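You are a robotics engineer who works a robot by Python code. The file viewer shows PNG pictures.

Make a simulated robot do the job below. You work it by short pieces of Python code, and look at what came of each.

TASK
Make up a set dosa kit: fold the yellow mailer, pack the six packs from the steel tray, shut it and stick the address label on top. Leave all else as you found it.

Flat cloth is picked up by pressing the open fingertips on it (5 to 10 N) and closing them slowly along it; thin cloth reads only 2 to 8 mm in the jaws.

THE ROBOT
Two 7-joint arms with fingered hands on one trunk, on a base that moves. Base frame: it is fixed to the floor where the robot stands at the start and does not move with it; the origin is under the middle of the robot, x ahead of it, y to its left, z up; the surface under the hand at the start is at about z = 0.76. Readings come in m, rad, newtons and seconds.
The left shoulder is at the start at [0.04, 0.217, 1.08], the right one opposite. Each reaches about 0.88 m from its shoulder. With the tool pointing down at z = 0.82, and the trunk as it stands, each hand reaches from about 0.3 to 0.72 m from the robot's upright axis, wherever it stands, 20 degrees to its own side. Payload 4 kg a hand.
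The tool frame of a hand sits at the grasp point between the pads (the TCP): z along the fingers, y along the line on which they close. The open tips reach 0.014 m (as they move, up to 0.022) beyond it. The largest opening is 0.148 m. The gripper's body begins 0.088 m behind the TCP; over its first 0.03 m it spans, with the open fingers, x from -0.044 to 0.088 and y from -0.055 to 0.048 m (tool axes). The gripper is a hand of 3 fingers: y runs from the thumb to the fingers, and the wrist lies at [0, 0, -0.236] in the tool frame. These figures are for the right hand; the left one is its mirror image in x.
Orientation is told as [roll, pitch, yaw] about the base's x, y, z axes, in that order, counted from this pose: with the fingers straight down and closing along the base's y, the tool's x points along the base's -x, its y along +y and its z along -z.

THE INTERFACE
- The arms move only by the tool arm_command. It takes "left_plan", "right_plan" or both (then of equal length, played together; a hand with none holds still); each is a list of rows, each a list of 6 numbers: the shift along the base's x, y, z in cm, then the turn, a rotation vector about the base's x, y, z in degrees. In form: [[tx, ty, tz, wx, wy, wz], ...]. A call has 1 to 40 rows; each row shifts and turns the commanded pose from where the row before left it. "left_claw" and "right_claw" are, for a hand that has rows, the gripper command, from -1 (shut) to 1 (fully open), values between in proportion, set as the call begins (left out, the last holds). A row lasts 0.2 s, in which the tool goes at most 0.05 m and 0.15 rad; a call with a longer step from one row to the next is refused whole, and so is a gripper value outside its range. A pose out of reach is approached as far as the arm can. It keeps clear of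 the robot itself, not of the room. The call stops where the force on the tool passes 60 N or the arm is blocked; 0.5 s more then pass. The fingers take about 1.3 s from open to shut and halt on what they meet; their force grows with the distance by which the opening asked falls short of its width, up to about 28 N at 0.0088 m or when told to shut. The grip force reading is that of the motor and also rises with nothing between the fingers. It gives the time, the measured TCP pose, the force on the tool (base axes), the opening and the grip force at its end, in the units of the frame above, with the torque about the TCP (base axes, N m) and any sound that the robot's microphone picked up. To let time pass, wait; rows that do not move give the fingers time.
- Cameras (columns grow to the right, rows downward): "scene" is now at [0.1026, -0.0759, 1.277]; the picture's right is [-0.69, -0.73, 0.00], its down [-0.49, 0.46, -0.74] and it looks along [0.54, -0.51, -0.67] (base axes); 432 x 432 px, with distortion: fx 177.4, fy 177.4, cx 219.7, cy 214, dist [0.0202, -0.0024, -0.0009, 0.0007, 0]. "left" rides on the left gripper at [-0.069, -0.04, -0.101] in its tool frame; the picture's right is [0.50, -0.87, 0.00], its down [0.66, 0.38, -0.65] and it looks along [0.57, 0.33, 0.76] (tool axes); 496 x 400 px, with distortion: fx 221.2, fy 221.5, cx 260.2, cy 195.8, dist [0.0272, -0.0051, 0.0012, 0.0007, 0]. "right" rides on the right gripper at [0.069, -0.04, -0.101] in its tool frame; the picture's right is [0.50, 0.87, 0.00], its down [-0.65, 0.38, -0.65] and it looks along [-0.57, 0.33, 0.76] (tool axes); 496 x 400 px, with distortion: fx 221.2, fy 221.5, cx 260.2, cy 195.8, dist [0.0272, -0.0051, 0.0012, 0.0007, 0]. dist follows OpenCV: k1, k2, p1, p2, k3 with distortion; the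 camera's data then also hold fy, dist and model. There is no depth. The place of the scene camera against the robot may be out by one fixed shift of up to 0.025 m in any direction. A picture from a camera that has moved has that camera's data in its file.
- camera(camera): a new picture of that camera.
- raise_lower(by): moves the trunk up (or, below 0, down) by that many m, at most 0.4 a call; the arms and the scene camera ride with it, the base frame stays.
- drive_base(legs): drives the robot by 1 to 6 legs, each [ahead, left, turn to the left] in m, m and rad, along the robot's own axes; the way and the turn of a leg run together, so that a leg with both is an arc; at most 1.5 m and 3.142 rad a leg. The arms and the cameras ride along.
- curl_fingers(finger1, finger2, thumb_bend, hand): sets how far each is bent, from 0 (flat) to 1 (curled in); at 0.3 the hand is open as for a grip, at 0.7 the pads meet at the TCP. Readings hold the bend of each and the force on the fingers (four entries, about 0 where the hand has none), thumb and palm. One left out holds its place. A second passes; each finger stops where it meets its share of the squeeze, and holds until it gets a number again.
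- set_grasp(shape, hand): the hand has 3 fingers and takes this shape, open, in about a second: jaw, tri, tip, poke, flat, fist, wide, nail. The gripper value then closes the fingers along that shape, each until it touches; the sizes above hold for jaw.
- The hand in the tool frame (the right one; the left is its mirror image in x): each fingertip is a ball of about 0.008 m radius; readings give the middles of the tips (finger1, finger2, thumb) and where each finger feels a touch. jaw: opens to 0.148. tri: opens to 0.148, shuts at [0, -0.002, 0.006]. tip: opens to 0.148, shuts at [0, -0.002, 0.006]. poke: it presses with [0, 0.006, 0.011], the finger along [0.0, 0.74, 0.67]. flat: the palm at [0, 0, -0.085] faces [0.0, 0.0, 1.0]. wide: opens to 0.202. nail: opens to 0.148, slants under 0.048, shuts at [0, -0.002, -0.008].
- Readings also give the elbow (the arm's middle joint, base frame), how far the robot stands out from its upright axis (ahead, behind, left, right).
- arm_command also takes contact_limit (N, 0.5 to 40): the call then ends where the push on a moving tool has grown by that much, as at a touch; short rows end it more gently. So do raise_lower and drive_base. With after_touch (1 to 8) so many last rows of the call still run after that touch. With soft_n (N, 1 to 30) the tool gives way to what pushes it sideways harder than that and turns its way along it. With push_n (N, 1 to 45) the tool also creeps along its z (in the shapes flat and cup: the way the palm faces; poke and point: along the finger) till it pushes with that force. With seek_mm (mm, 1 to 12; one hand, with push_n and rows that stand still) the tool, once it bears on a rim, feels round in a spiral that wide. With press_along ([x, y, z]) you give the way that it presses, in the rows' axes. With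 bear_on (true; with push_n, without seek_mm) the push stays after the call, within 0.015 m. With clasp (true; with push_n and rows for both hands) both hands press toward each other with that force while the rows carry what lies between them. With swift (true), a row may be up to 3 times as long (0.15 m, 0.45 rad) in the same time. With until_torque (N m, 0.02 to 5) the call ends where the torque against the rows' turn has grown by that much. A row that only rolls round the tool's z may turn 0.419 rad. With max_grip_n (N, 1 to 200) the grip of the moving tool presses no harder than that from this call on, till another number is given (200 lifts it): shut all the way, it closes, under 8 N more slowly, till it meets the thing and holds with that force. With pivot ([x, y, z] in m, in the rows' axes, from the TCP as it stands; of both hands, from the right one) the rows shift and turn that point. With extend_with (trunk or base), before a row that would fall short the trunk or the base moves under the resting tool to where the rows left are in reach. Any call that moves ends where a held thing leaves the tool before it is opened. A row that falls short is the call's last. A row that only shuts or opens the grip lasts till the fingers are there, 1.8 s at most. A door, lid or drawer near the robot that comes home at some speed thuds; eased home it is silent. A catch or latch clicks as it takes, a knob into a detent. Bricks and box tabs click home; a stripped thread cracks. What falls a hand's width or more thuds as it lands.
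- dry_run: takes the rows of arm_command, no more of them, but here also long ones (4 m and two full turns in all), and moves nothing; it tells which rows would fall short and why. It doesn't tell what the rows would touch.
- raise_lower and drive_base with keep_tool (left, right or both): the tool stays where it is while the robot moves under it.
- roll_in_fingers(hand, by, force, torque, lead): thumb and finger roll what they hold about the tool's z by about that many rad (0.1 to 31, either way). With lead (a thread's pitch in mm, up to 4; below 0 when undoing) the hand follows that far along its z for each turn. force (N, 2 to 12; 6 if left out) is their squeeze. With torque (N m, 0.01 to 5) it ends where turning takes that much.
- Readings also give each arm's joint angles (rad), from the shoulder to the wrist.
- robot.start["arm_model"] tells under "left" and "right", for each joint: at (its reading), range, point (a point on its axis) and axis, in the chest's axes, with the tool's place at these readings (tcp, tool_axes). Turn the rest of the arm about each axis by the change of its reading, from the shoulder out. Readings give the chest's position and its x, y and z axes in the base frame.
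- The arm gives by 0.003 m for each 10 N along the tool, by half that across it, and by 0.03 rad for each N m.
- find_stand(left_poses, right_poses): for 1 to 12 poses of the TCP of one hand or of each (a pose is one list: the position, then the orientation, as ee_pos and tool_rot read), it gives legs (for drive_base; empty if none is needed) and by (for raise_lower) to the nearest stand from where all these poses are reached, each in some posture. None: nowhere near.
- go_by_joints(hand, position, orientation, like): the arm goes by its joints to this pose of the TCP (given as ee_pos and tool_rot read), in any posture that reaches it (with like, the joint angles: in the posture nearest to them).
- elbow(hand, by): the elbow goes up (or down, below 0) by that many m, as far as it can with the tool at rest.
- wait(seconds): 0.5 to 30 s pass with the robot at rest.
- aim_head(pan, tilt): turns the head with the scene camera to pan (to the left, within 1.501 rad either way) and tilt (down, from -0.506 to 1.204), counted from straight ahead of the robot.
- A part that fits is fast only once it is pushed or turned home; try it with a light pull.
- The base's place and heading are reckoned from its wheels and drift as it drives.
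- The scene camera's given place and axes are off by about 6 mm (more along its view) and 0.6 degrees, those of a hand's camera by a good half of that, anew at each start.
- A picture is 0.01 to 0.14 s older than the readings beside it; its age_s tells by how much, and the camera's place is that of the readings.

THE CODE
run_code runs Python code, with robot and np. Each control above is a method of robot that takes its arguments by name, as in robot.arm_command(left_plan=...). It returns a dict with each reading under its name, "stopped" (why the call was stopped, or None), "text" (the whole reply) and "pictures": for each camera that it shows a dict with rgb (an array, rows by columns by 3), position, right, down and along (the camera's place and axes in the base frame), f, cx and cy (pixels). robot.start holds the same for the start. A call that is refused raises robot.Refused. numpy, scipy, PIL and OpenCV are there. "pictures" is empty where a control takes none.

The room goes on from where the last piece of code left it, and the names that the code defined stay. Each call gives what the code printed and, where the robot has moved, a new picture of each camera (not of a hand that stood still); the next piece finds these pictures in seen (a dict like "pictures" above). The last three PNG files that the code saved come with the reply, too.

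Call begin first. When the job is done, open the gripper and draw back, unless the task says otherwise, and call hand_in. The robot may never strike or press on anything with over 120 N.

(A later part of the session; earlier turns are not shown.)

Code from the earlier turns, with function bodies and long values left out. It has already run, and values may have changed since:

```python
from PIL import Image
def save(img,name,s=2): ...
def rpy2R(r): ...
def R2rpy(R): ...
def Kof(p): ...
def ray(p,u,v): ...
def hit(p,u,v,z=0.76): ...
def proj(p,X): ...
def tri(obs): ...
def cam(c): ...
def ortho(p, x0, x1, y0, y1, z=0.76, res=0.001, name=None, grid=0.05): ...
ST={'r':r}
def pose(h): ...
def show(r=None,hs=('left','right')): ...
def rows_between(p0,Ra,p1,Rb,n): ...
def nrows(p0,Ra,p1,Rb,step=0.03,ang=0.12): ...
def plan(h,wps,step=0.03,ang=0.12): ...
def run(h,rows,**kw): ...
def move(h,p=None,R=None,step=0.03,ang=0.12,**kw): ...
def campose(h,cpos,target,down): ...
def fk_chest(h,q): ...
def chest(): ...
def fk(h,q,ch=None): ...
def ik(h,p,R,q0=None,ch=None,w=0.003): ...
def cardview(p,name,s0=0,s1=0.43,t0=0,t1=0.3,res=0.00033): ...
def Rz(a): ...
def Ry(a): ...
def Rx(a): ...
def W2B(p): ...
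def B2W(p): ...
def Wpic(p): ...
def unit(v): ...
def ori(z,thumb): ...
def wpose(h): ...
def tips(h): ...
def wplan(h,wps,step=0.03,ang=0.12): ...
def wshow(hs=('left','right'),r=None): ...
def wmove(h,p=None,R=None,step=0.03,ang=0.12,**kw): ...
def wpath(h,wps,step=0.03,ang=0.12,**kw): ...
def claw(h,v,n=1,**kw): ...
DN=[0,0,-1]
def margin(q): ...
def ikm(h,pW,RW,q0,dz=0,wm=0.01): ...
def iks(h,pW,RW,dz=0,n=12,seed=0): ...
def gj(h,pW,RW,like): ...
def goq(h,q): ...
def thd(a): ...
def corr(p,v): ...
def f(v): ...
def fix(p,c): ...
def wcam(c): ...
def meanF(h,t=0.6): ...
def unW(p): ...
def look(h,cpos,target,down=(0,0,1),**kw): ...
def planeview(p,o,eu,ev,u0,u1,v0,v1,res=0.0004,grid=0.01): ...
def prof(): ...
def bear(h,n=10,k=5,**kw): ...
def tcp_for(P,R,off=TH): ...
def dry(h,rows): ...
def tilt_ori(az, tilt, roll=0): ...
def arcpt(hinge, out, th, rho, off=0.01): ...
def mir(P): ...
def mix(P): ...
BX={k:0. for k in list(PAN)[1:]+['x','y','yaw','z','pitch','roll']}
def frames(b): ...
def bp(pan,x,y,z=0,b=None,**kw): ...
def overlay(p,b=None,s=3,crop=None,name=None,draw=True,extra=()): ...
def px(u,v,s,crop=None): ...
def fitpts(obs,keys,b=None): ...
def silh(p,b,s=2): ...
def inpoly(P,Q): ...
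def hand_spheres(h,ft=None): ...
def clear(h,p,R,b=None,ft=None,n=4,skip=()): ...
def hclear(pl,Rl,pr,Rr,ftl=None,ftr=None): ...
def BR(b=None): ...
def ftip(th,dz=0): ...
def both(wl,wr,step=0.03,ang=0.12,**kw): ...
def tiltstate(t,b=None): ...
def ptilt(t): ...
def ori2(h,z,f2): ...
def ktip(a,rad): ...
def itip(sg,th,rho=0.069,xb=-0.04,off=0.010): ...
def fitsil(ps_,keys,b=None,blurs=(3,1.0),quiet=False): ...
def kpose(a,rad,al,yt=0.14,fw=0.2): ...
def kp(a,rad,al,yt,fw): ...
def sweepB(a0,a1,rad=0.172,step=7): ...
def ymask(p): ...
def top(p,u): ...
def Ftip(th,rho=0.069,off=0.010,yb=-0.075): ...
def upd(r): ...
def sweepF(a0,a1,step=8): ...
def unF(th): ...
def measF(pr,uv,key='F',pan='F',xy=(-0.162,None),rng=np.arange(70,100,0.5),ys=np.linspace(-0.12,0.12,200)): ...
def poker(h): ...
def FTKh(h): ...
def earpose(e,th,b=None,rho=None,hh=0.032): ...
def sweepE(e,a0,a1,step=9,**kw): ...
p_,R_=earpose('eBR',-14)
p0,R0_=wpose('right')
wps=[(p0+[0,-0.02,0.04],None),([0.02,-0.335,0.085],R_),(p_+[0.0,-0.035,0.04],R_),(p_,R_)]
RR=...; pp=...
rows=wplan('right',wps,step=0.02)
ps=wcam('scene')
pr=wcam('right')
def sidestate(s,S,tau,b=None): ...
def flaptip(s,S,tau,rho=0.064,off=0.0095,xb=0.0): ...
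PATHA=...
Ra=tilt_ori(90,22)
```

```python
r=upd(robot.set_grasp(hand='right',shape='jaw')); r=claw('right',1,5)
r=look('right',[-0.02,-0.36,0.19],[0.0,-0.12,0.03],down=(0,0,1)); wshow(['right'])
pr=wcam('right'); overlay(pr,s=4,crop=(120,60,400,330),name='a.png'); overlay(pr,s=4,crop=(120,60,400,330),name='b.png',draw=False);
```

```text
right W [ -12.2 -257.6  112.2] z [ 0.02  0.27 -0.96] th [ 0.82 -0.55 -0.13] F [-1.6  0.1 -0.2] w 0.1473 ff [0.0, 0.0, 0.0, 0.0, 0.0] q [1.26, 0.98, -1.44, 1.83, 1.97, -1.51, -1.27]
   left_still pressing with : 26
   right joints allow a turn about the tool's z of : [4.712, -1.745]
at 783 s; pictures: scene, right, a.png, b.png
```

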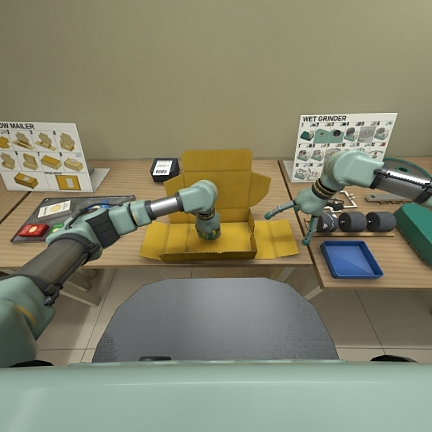

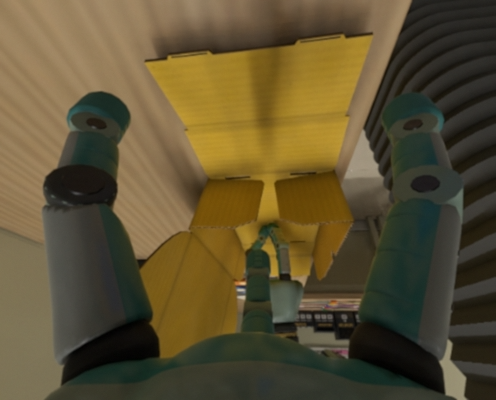

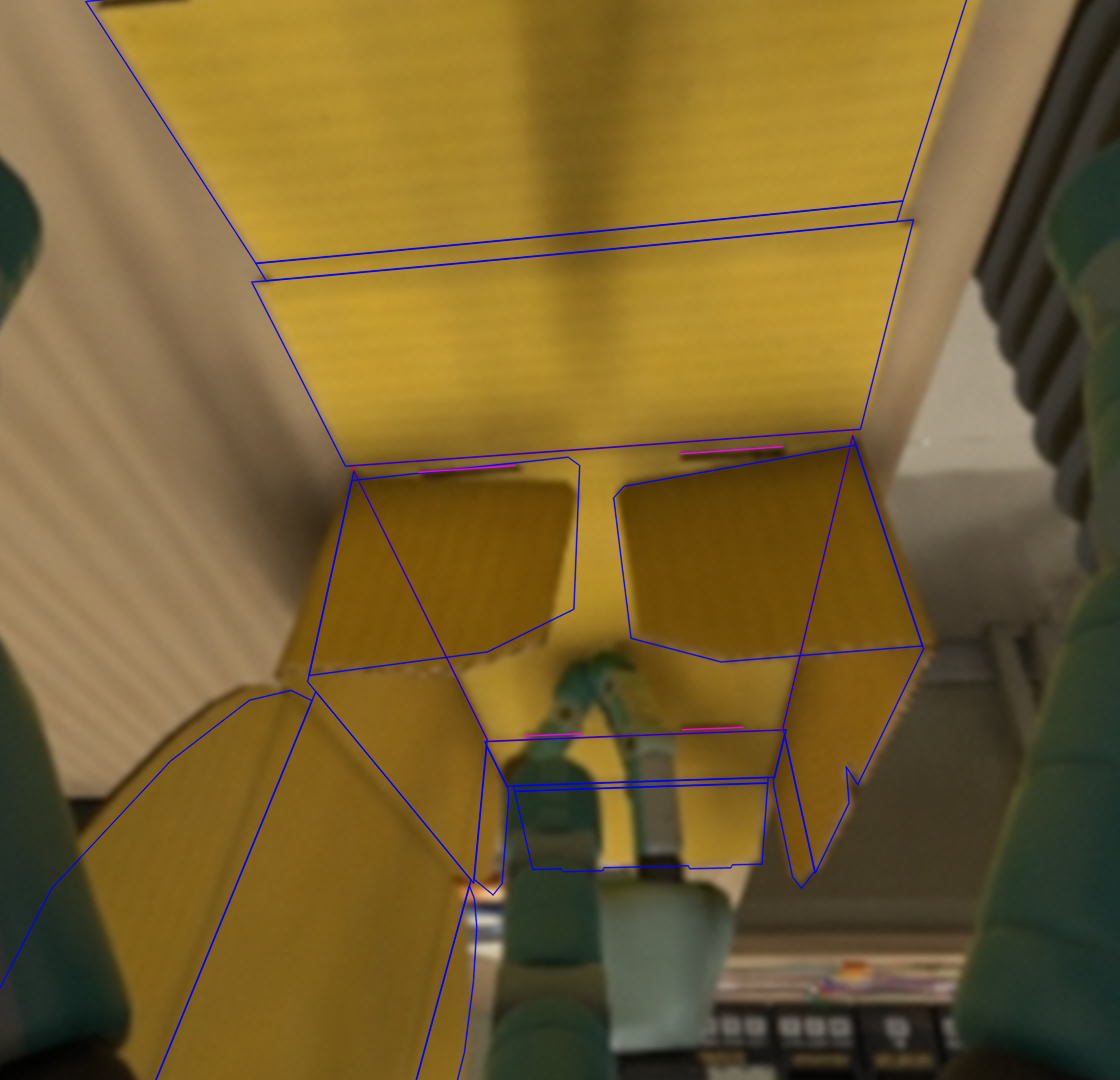

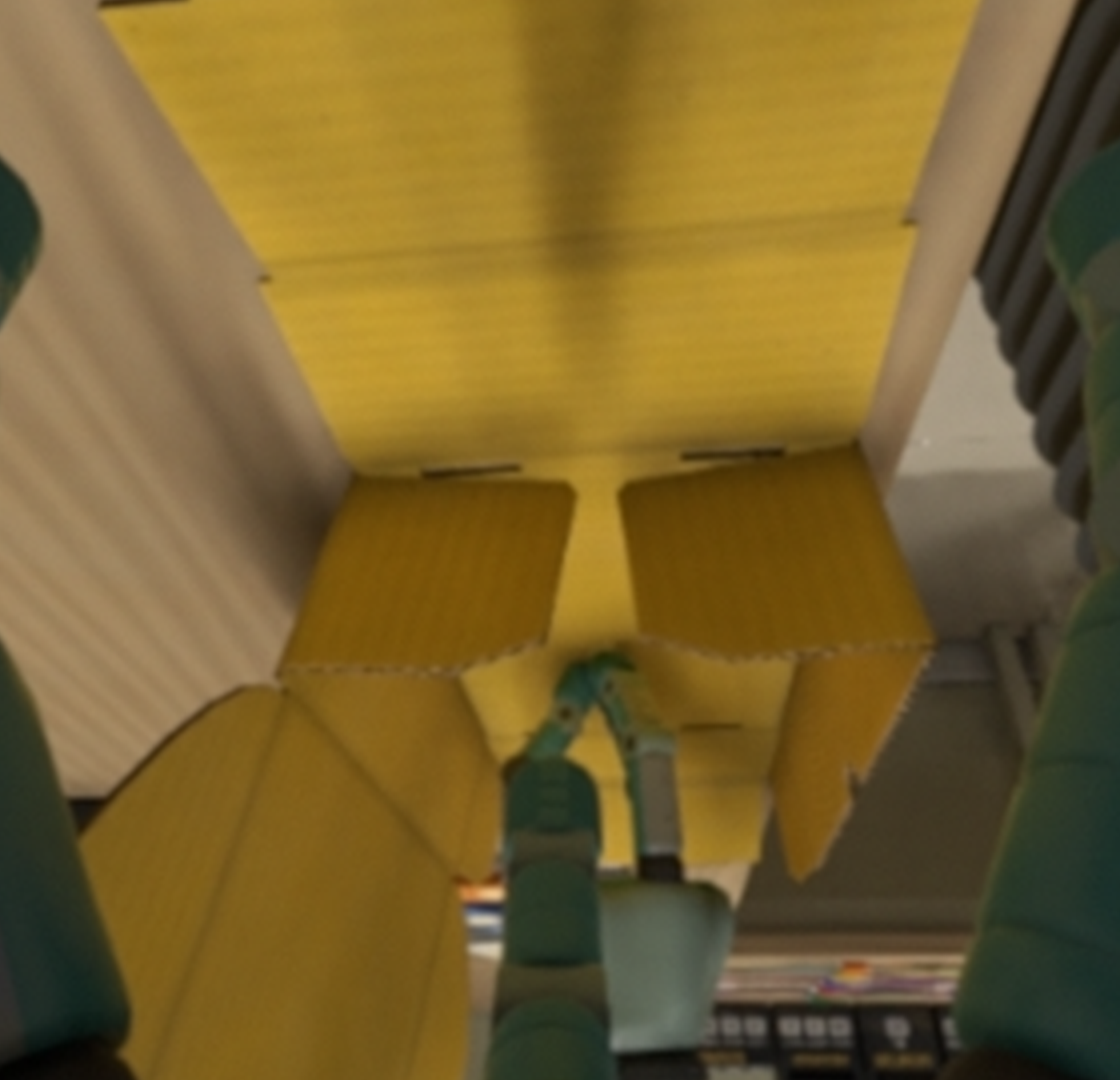

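```python
cr=(120,60,400,330)
obs=[(pr,k,xy,px(u,v,4,cr)) for k,xy,u,v in [('base',(0.084,-0.125),356,474),('base',(-0.084,-0.125),857,441),('eBR',(0.161,-0.125),278,668),('eBR',(0.145,-0.205),546,640),('eBR',(0.092,-0.205),577,492),('eFR',(-0.161,-0.125),935,640),('eFR',(-0.145,-0.205),635,633),('eFR',(-0.092,-0.205),617,492),('B',(0.163,0.118),456,876),('SR',(0.086,-0.207),259,279),('SR',(-0.086,-0.207),917,223)]]
fitpts(obs,['x','y','yaw','B','F','eBR','eFR']); BX.update(lid=-2)
r=upd(robot.set_grasp(hand='right',shape='poke')); r=upd(robot.wait(seconds=1))
Ra=tilt_ori(90,22)
P0=flaptip('R',0,16,0.095); P0[2]=0.0105
r=wpath('right',[(tcp_for(P0+[0,0.005,0.09],Ra),Ra),(tcp_for(P0+[0,0,0.012],Ra),Ra)],step=0.02); wshow(['right'])
r=wmove('right',tcp_for(P0,Ra),step=0.002,contact_limit=3); print(tips('right')[2])
P1=flaptip('R',0,16); P1[2]=0.0108
r=wmove('right',tcp_for(P1,Ra),step=0.004,contact_limit=4); wshow(['right']); print(tips('right')[2])
```

```text
{'x': -0.0187, 'y': -0.0066, 'yaw': 1.7, 'B': 80.0, 'F': 84.7, 'eBR': 83.9, 'eFR': 90.7} res [ 0.3 -0.8 -0.2 -1.3  0.5  1.3 -0.1  0.2 -0.1 -0.1 -0.5  1.3  0.9  0.2
 -0.2 -0.2 -0.9  0.4 -0.5  0.6  0.4 -0.6]
right W [  -8.  -316.5   29.6] z [-0.    0.38 -0.92] th [ 0.   -0.92 -0.38] F [ 0.5  0.7 -0.5] w 0.0 ff [0.1, 0.0, 0.1, 0.0, 0.0] q [1.11, 1.03, -1.5, 1.55, 2.06, -1.24, -0.83]
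   left_still pressing with : 26
   right joints allow a turn about the tool's z of : [4.363, -2.269]
[-0.00924899 -0.3126727   0.00821283]
right W [ -10.6 -287.5   14. ] z [ 0.    0.38 -0.92] th [-0.   -0.92 -0.38] F [-0.3 -0.1  0.4] w 0.0 ff [0.1, 0.0, 0.0, 0.0, 0.0] q [1.1, 0.98, -1.54, 1.57, 1.99, -1.18, -0.77]
   left_still pressing with : 26
   right joints allow a turn about the tool's z of : [4.189, -2.269]
[-0.01027255 -0.28533569  0.00841283]
at 793 s; pictures: scene, right
```

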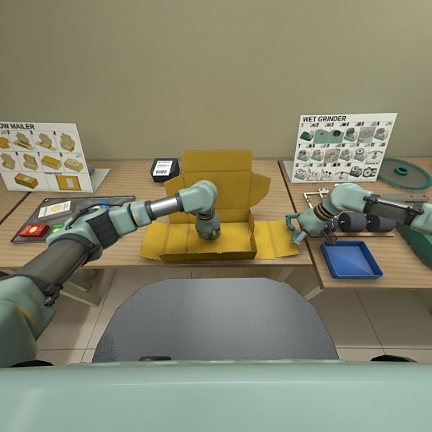

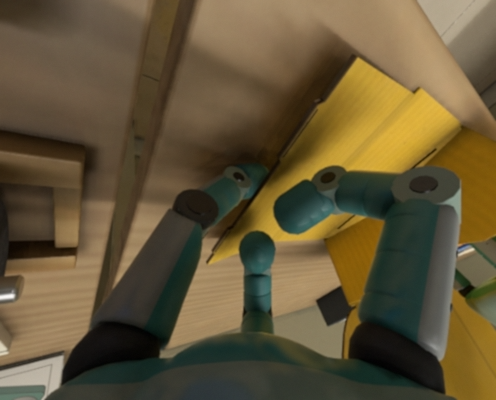

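```python
def sweepA(s,path,R,**kw):
    h='left' if s=='L' else 'right'
    return wpath(h,[(tcp_for(flaptip(s,S,tau,**kw),R),R) for S,tau in path],step=0.011)
ims=[]
for seg in ([(2,18),(8,24),(16,32),(24,40)],[(33,44),(42,45),(51,45)],[(60,45),(69,45),(78,45)]):
    r=sweepA('R',seg,Ra,rho=0.062); F=meanF('right'); print(seg[-1],F.round(2),ST['r']['right_finger forces'][4],ST['r'].get('right_touch'))
    ims.append(overlay(wcam('scene'),sidestate('R',*seg[-1]),s=4,crop=(200,165,320,275)))
Image.fromarray(np.hstack(ims)).save('a.png'); overlay(wcam('right'),sidestate('R',78,45),s=2,name='b.png');
```

```text
(24, 40) [-0.07 -0.61 -0.57] 1.0 [None, None, [-0.0002, 0.0068, 0.005]]
(51, 45) [ 0.09 -1.27 -0.79] 0.8 [None, None, [-0.0004, 0.0068, 0.0079]]
(78, 45) [ 0.03 -0.84  0.07] 0.9 [None, None, [0.0041, 0.002, 0.0151]]
at 802 s; pictures: scene, right, a.png, b.png
```

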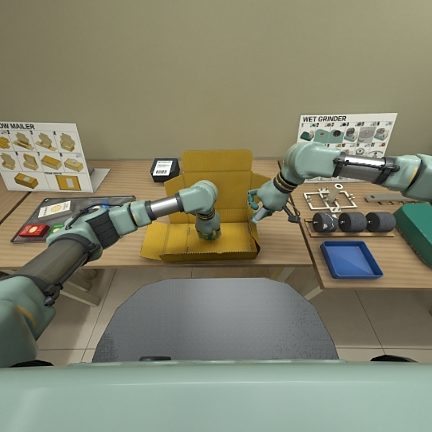

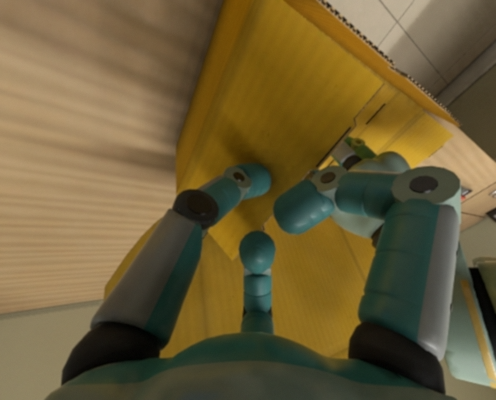

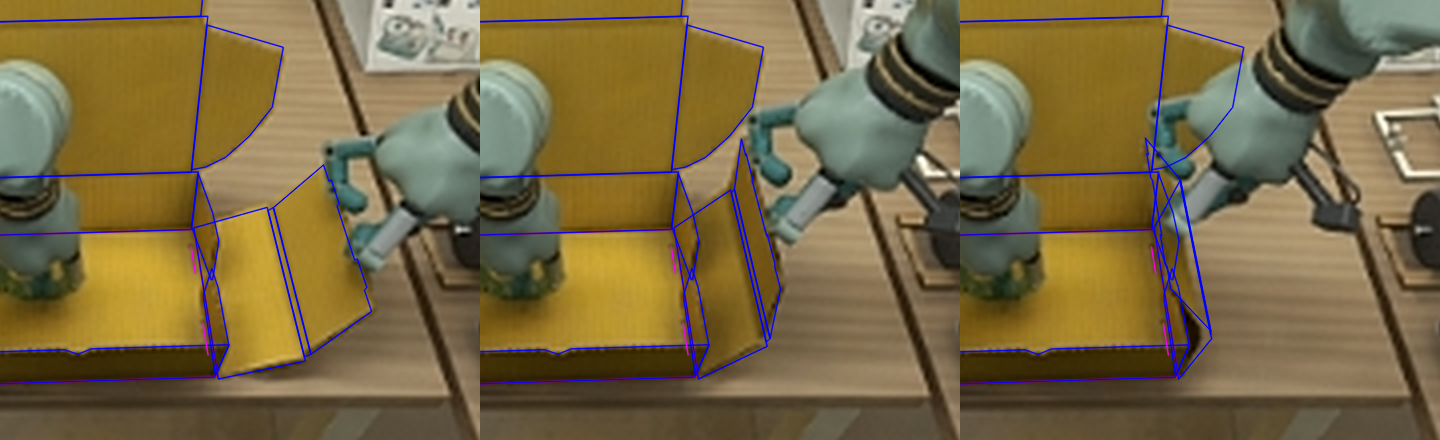

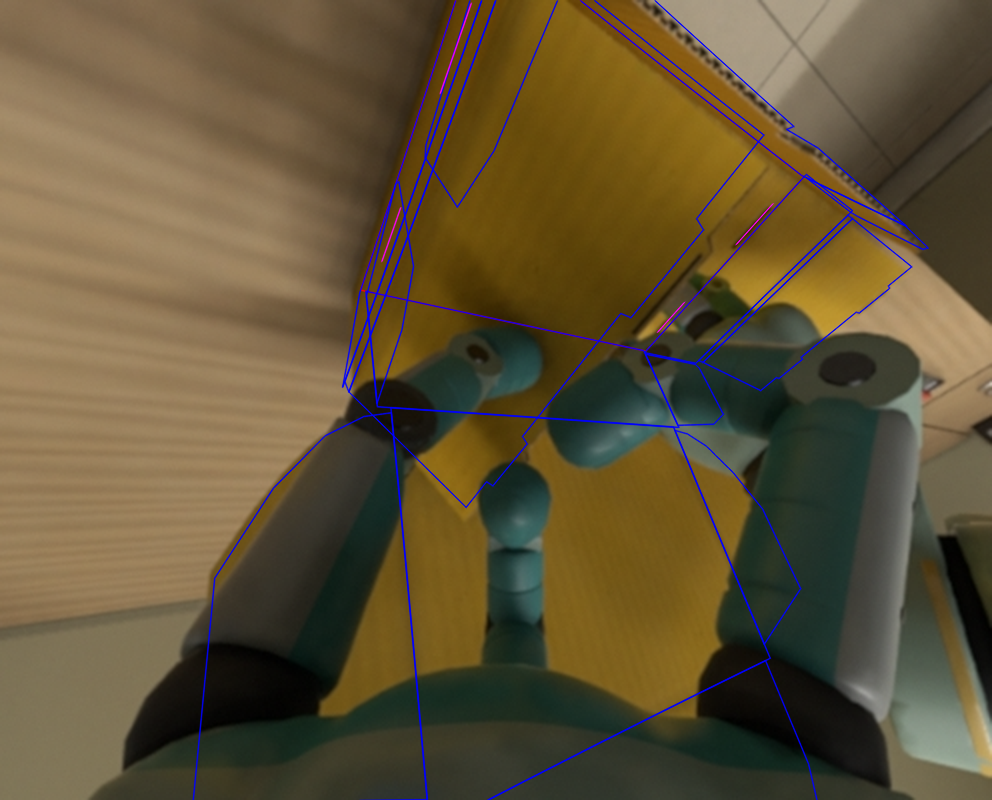

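```python
ims=[]
for seg in ([(86,45),(91,48)],[(91,60),(91,72)],[(90,84),(89,94)]):
    r=sweepA('R',seg,Ra,rho=0.062); F=meanF('right'); print(seg[-1],F.round(2),ST['r']['right_finger forces'][4],ST['r'].get('right_touch'))
    ps=wcam('scene'); ims.append(np.vstack([overlay(ps,sidestate('R',*seg[-1]),s=6,crop=(210,190,285,270)),overlay(ps,s=6,crop=(210,190,285,270),draw=False)]))
Image.fromarray(np.hstack(ims)).save('a.png'); overlay(wcam('right'),sidestate('R',89,94),s=2,name='b.png'); overlay(wcam('left'),sidestate('R',89,94),s=2.5,name='c.png');
```

```text
(91, 48) [ 0.03 -1.61  1.  ] 1.8 [None, None, [0.0051, 0.0005, 0.0149]]
(91, 72) [-0.64 -1.04  1.57] 1.5 [None, None, [0.0017, 0.0017, 0.0151]]
(89, 94) [0.06 0.3  2.01] 2.2 [None, None, [0.0009, 0.0007, 0.0154]]
at 808 s; pictures: scene, right, a.png, b.png, c.png
```

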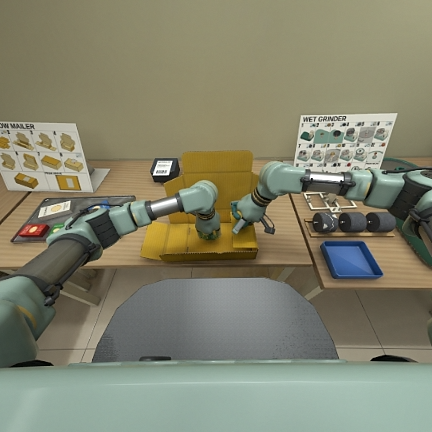

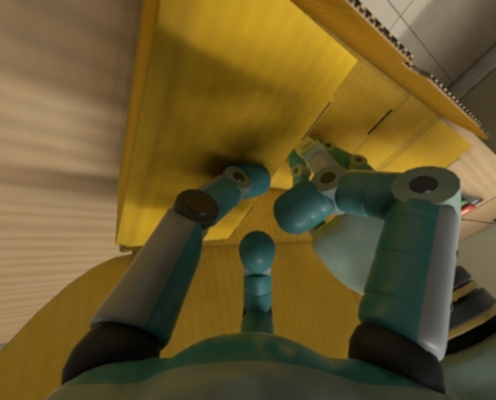

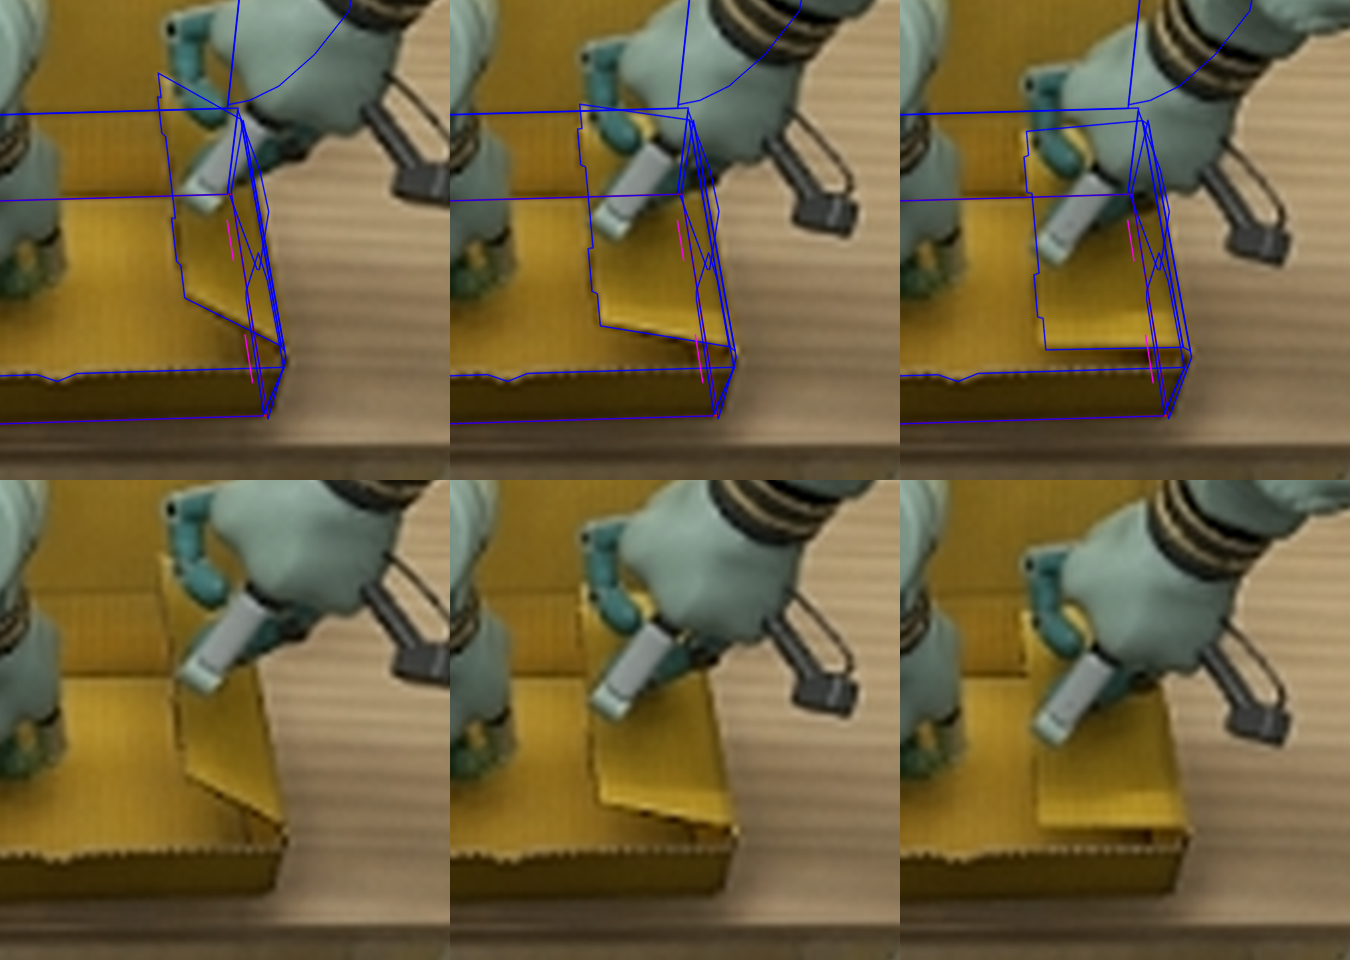

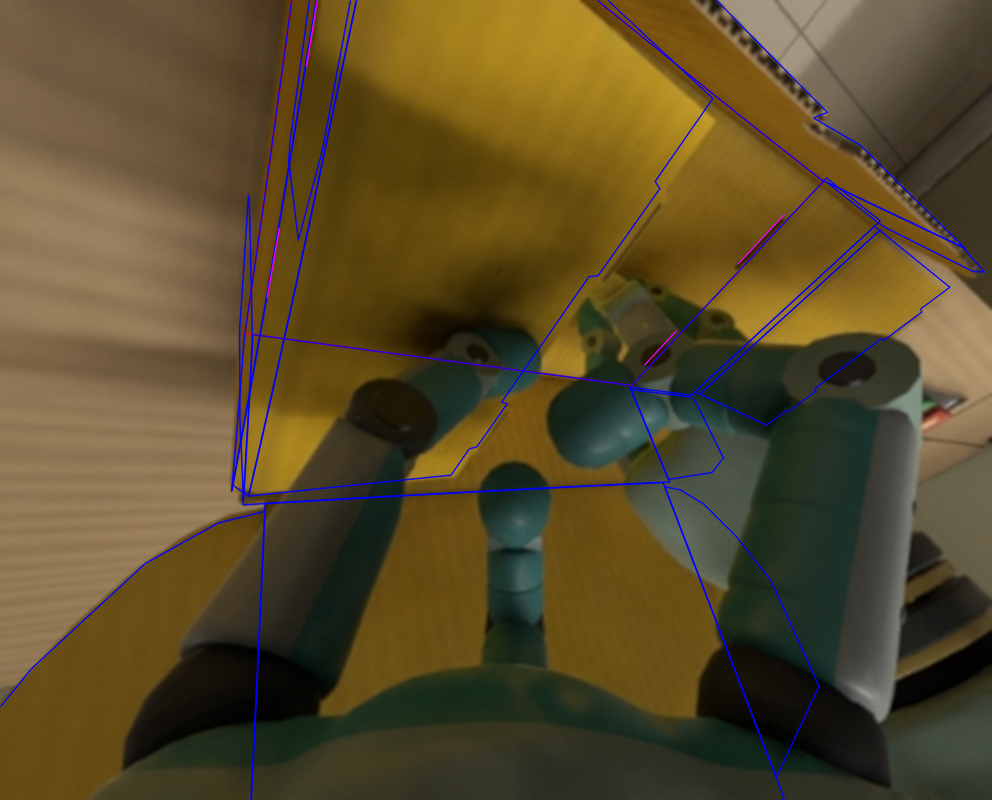

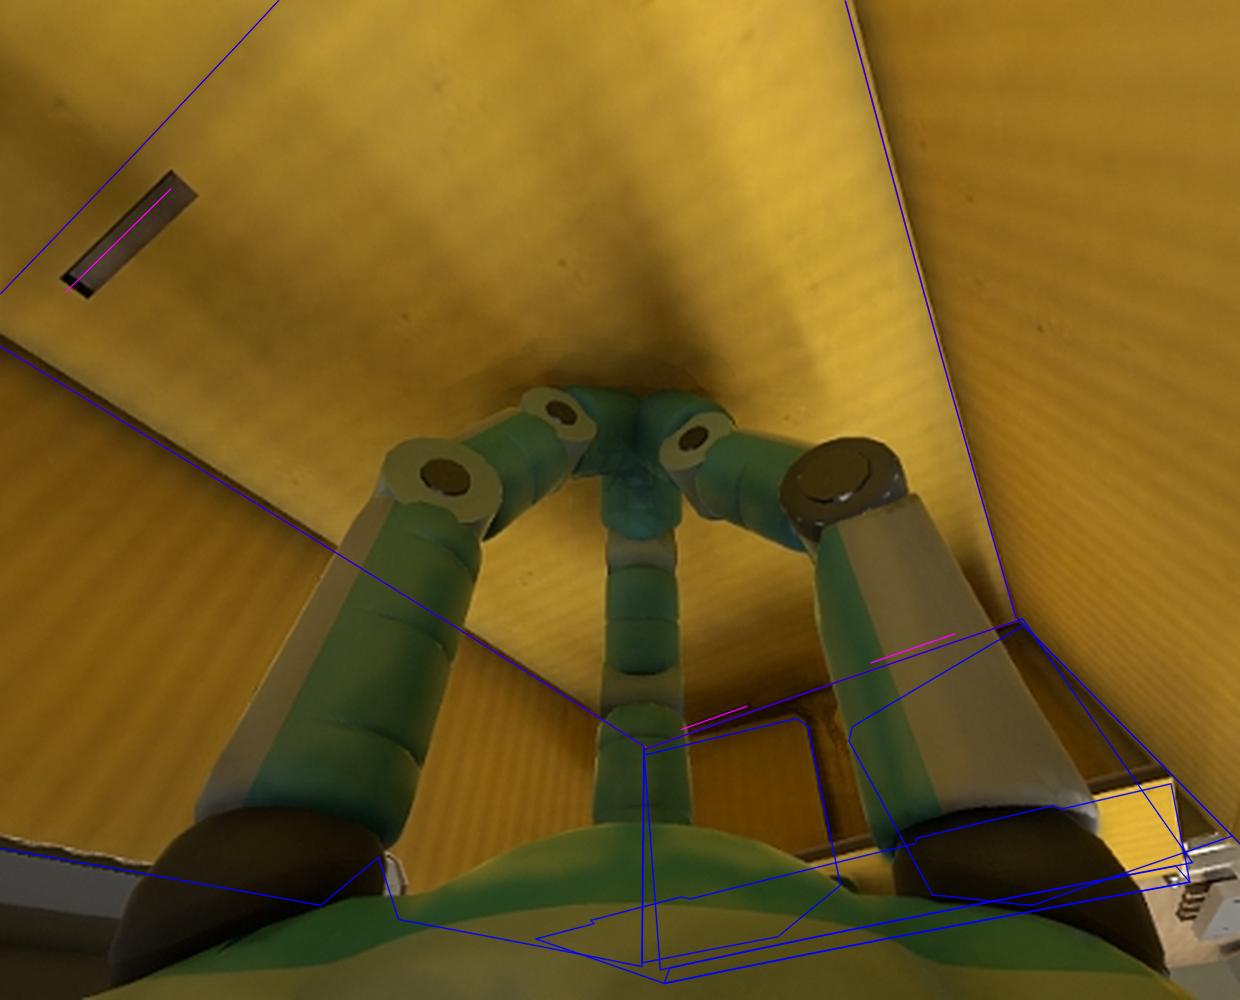

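```python
r=wmove('left',wpose('left')[0]+[0,0,0.014],step=0.005)
Rhl=ori([0.03,-0.12,-1],thd(15)); Phl=bp('base',0.0,0.085,0.017)
print(clear('left',Phl,Rhl,sidestate('R',89,94),skip=('base',)))
r=wmove('left',Phl+[0,0,0.012],Rhl,step=0.015); r=wmove('left',Phl+[0,0,0.002]); r=bear('left',24,k=7,press_along=[0,0,-1]); wshow()
ims=[]
segs=[[(89,100,16),(89,107,10)],[(89,114,5),(89,121,0)],[(89,128,-5),(89,135,-10)]]
for seg in segs:
    for S,tau,tl in seg:
        R_=tilt_ori(90,tl); p_=tcp_for(flaptip('R',S,tau,rho=0.061),R_); print(clear('right',p_,R_,sidestate('R',S,tau)),hclear(*wpose('left'),p_,R_))
for seg in segs[:2]:
    r=wpath('right',[(tcp_for(flaptip('R',S,tau,rho=0.061),tilt_ori(90,tl)),tilt_ori(90,tl)) for S,tau,tl in seg],step=0.005,ang=0.05); F=meanF('right'); print(seg[-1],F.round(2),ST['r']['right_finger forces'][4],ST['r'].get('right_touch'))
    ps=wcam('scene'); ims.append(np.vstack([overlay(ps,sidestate('R',*seg[-1][:2]),s=6,crop=(210,190,285,270)),overlay(ps,s=6,crop=(210,190,285,270),draw=False)]))
Image.fromarray(np.hstack(ims)).save('a.png'); overlay(wcam('right'),sidestate('R',89,121),s=2,name='b.png'); overlay(wcam('left'),sidestate('R',89,121),s=2.5,name='c.png');
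```

```text
f1T-table:4 f1m-SL:28 f1T-SL:32 thm-SL:35
left W [-20.9  77.9  17. ] z [ 0.03 -0.13 -0.99] th [0.97 0.26 0.  ] F [-6.1  4.2 24.7] w 0.0002 ff [0.0, 0.0, 0.1, 0.1, 0.0] q [0.98, 0.47, -1.31, 1.74, 1.64, -1.81, -1.14]
right W [-16.4 -70.8  93.7] z [ 0.    0.37 -0.93] th [-0.   -0.93 -0.37] F [-0.5  0.2  1.6] w 0.0 ff [0.1, 0.1, 0.1, 0.0, 1.2] q [1.33, 0.63, -1.62, 1.84, 1.82, -1.27, -0.02]
   left_mean force : [-2.95, 3.62, 17.28]
   left_still pressing with : 24
   right_mean force : [-0.03, -0.25, 1.3]
   right_touch : [None, None, [0.0008, 0.0001, 0.0151]]
   left joints allow a turn about the tool's z of : [1.745, -4.189]
thT-IR:-1 thm-IR:2 thp-IR:23 thp-sR:25 (91, 'palm', 'f1p')
thT-IR:-1 thm-IR:2 thp-IR:22 thp-sR:24 (85, 'palm', 'f1p')
thT-IR:-1 thm-IR:2 thp-IR:20 thp-sR:22 (81, 'palm', 'f1p')
thT-IR:-1 thm-IR:1 thp-IR:19 thp-sR:21 (71, 'wrist', 'wrist')
thT-IR:-1 thm-IR:1 thp-IR:17 thp-sR:19 (50, 'wrist', 'wrist')
thT-IR:-1 thm-IR:1 thp-IR:15 thp-sR:17 (30, 'wrist', 'wrist')
(89, 107, 10) [0.08 1.21 2.48] 2.4 [None, None, [-0.0023, 0.0008, 0.0151]]
(89, 121, 0) [-0.18 -0.05  1.82] 1.6 [None, None, [0.0001, -0.0037, 0.0129]]
at 817 s; pictures: scene, right, left, a.png, b.png, c.png
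```

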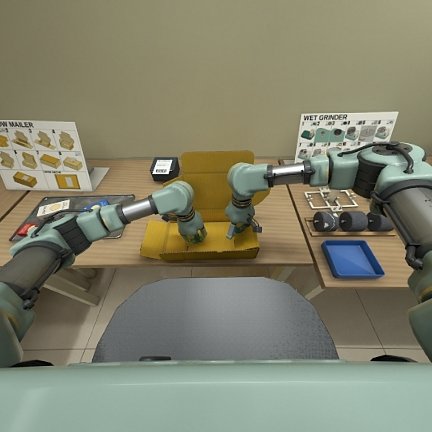

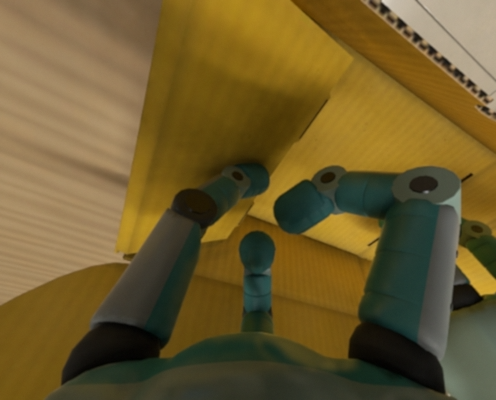

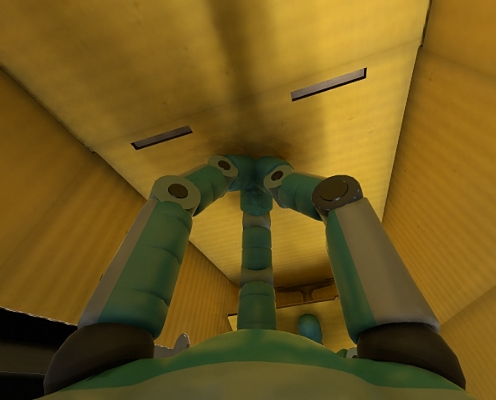

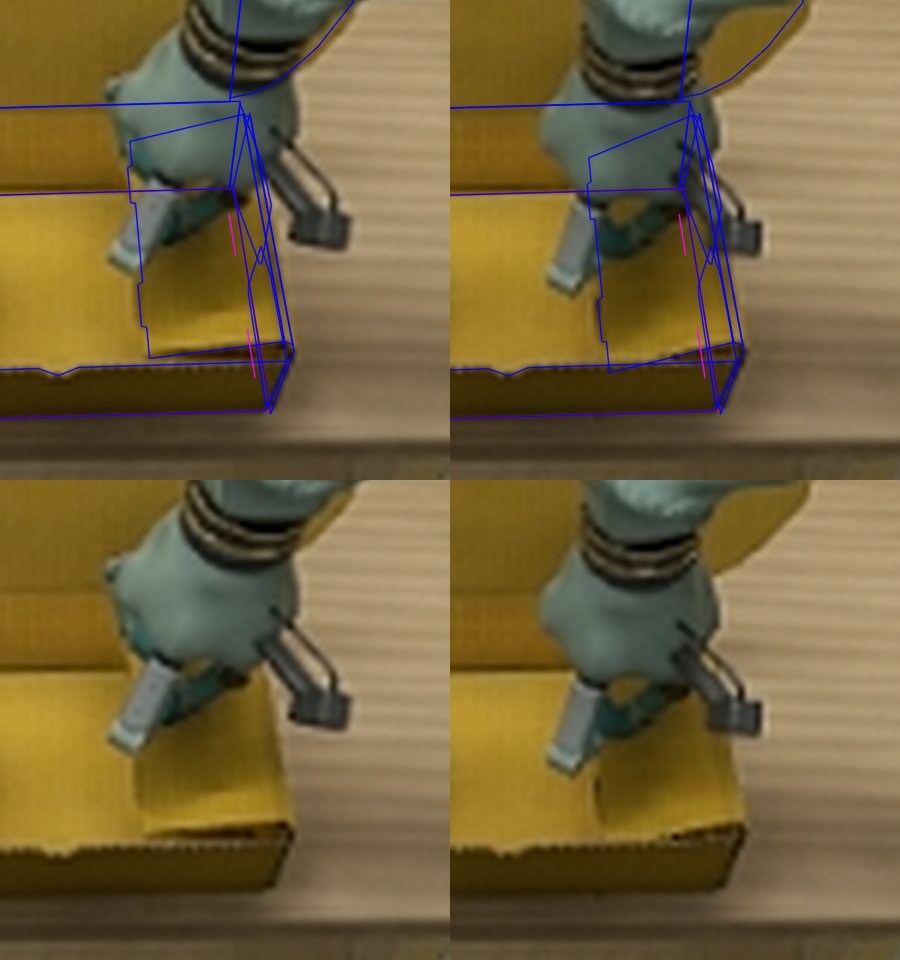

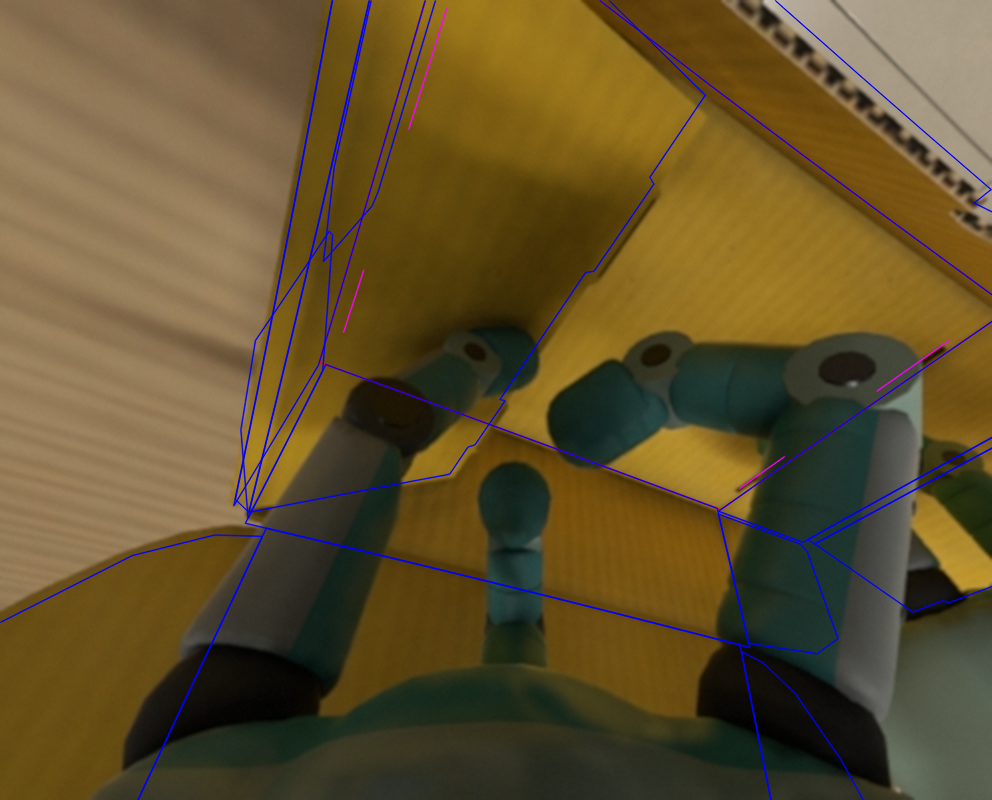

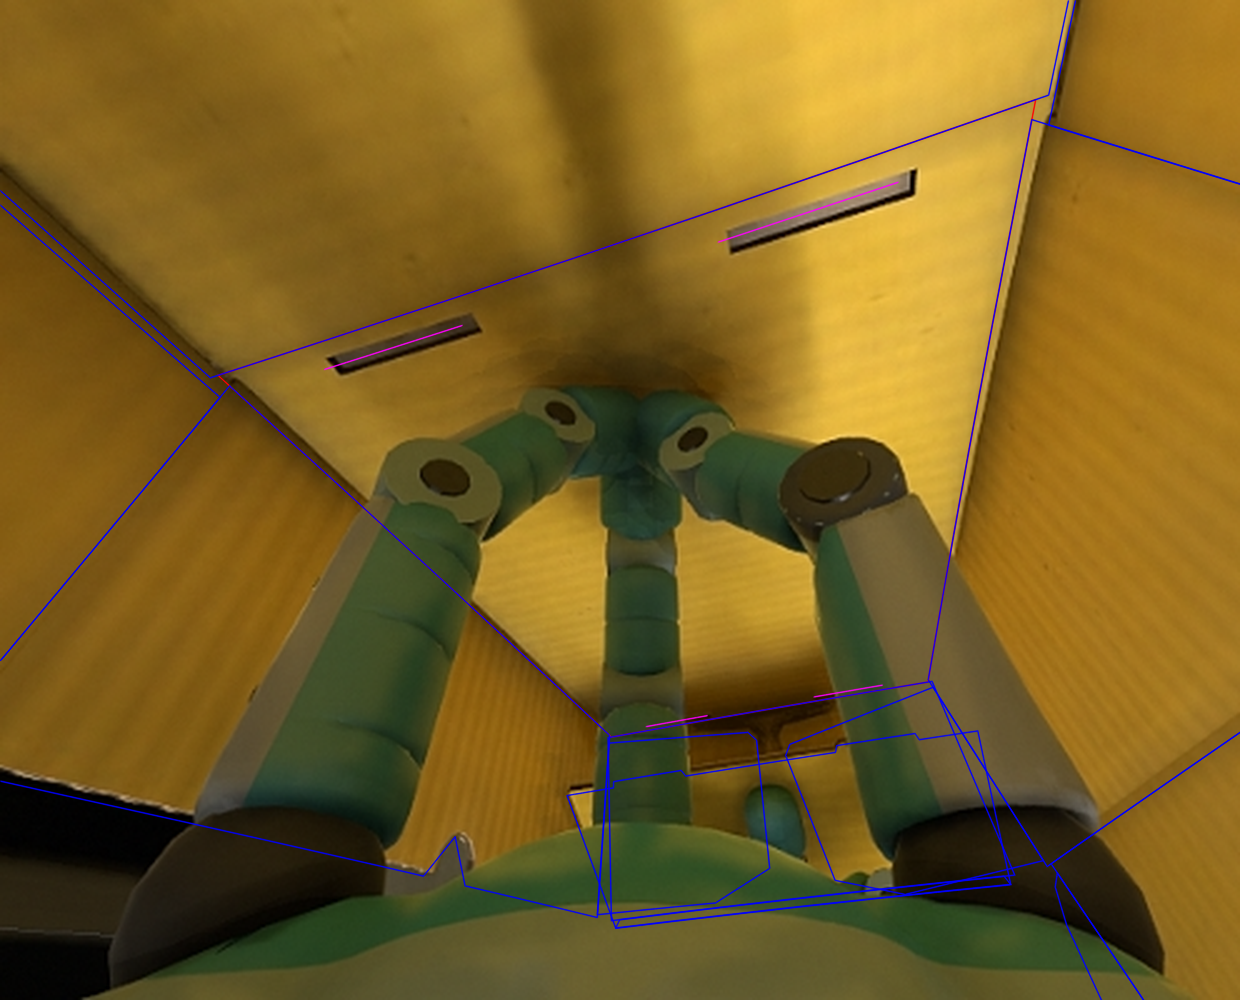

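```python
BX.update(x=-0.0165,y=-0.0065,B=86,F=86,eBR=91,eFR=91)
seg=segs[2]
r=wpath('right',[(tcp_for(flaptip('R',S,tau,rho=0.059),tilt_ori(90,tl)),tilt_ori(90,tl)) for S,tau,tl in seg],step=0.005,ang=0.05); F=meanF('right',1.5); print(seg[-1],F.round(2),ST['r']['right_finger forces'][4],ST['r'].get('right_touch'))
ps=wcam('scene'); im1=np.vstack([overlay(ps,sidestate('R',*seg[-1][:2]),s=6,crop=(210,190,285,270)),overlay(ps,s=6,crop=(210,190,285,270),draw=False)])
overlay(wcam('right'),sidestate('R',89,135),s=2,name='b.png')
back=[(87,120,0),(85,105,8),(82,90,15),(78,80,20),(72,72,22),(66,66,22)]
for S,tau,tl in back:
    r=wmove('right',tcp_for(flaptip('R',S,tau,rho=0.056),tilt_ori(90,tl)),tilt_ori(90,tl),step=0.008,ang=0.06); r=upd(robot.wait(seconds=0.5)); print(S,tau,r['right_finger forces'][4])
r=wmove('right',wpose('right')[0]+[0,-0.07,0.04]); r=wmove('right',[-0.03,-0.26,0.16],ori(DN,thd(-30)))
ps=wcam('scene'); im2=np.vstack([overlay(ps,sidestate('R',65,85),s=6,crop=(210,190,285,270)),overlay(ps,s=6,crop=(210,190,285,270),draw=False)])
Image.fromarray(np.hstack([im1,im2])).save('a.png'); overlay(wcam('right'),sidestate('R',65,85),s=2,name='c.png');
```

```text
(89, 135, -10) [-0.1   1.95  0.97] 1.8 [None, None, [0.0002, -0.005, 0.0128]]
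87 120 0.8
85 105 0.5
82 90 0.3
78 80 0.0
72 72 0.0
66 66 0.0
at 833 s; pictures: scene, right, b.png, a.png, c.png
```

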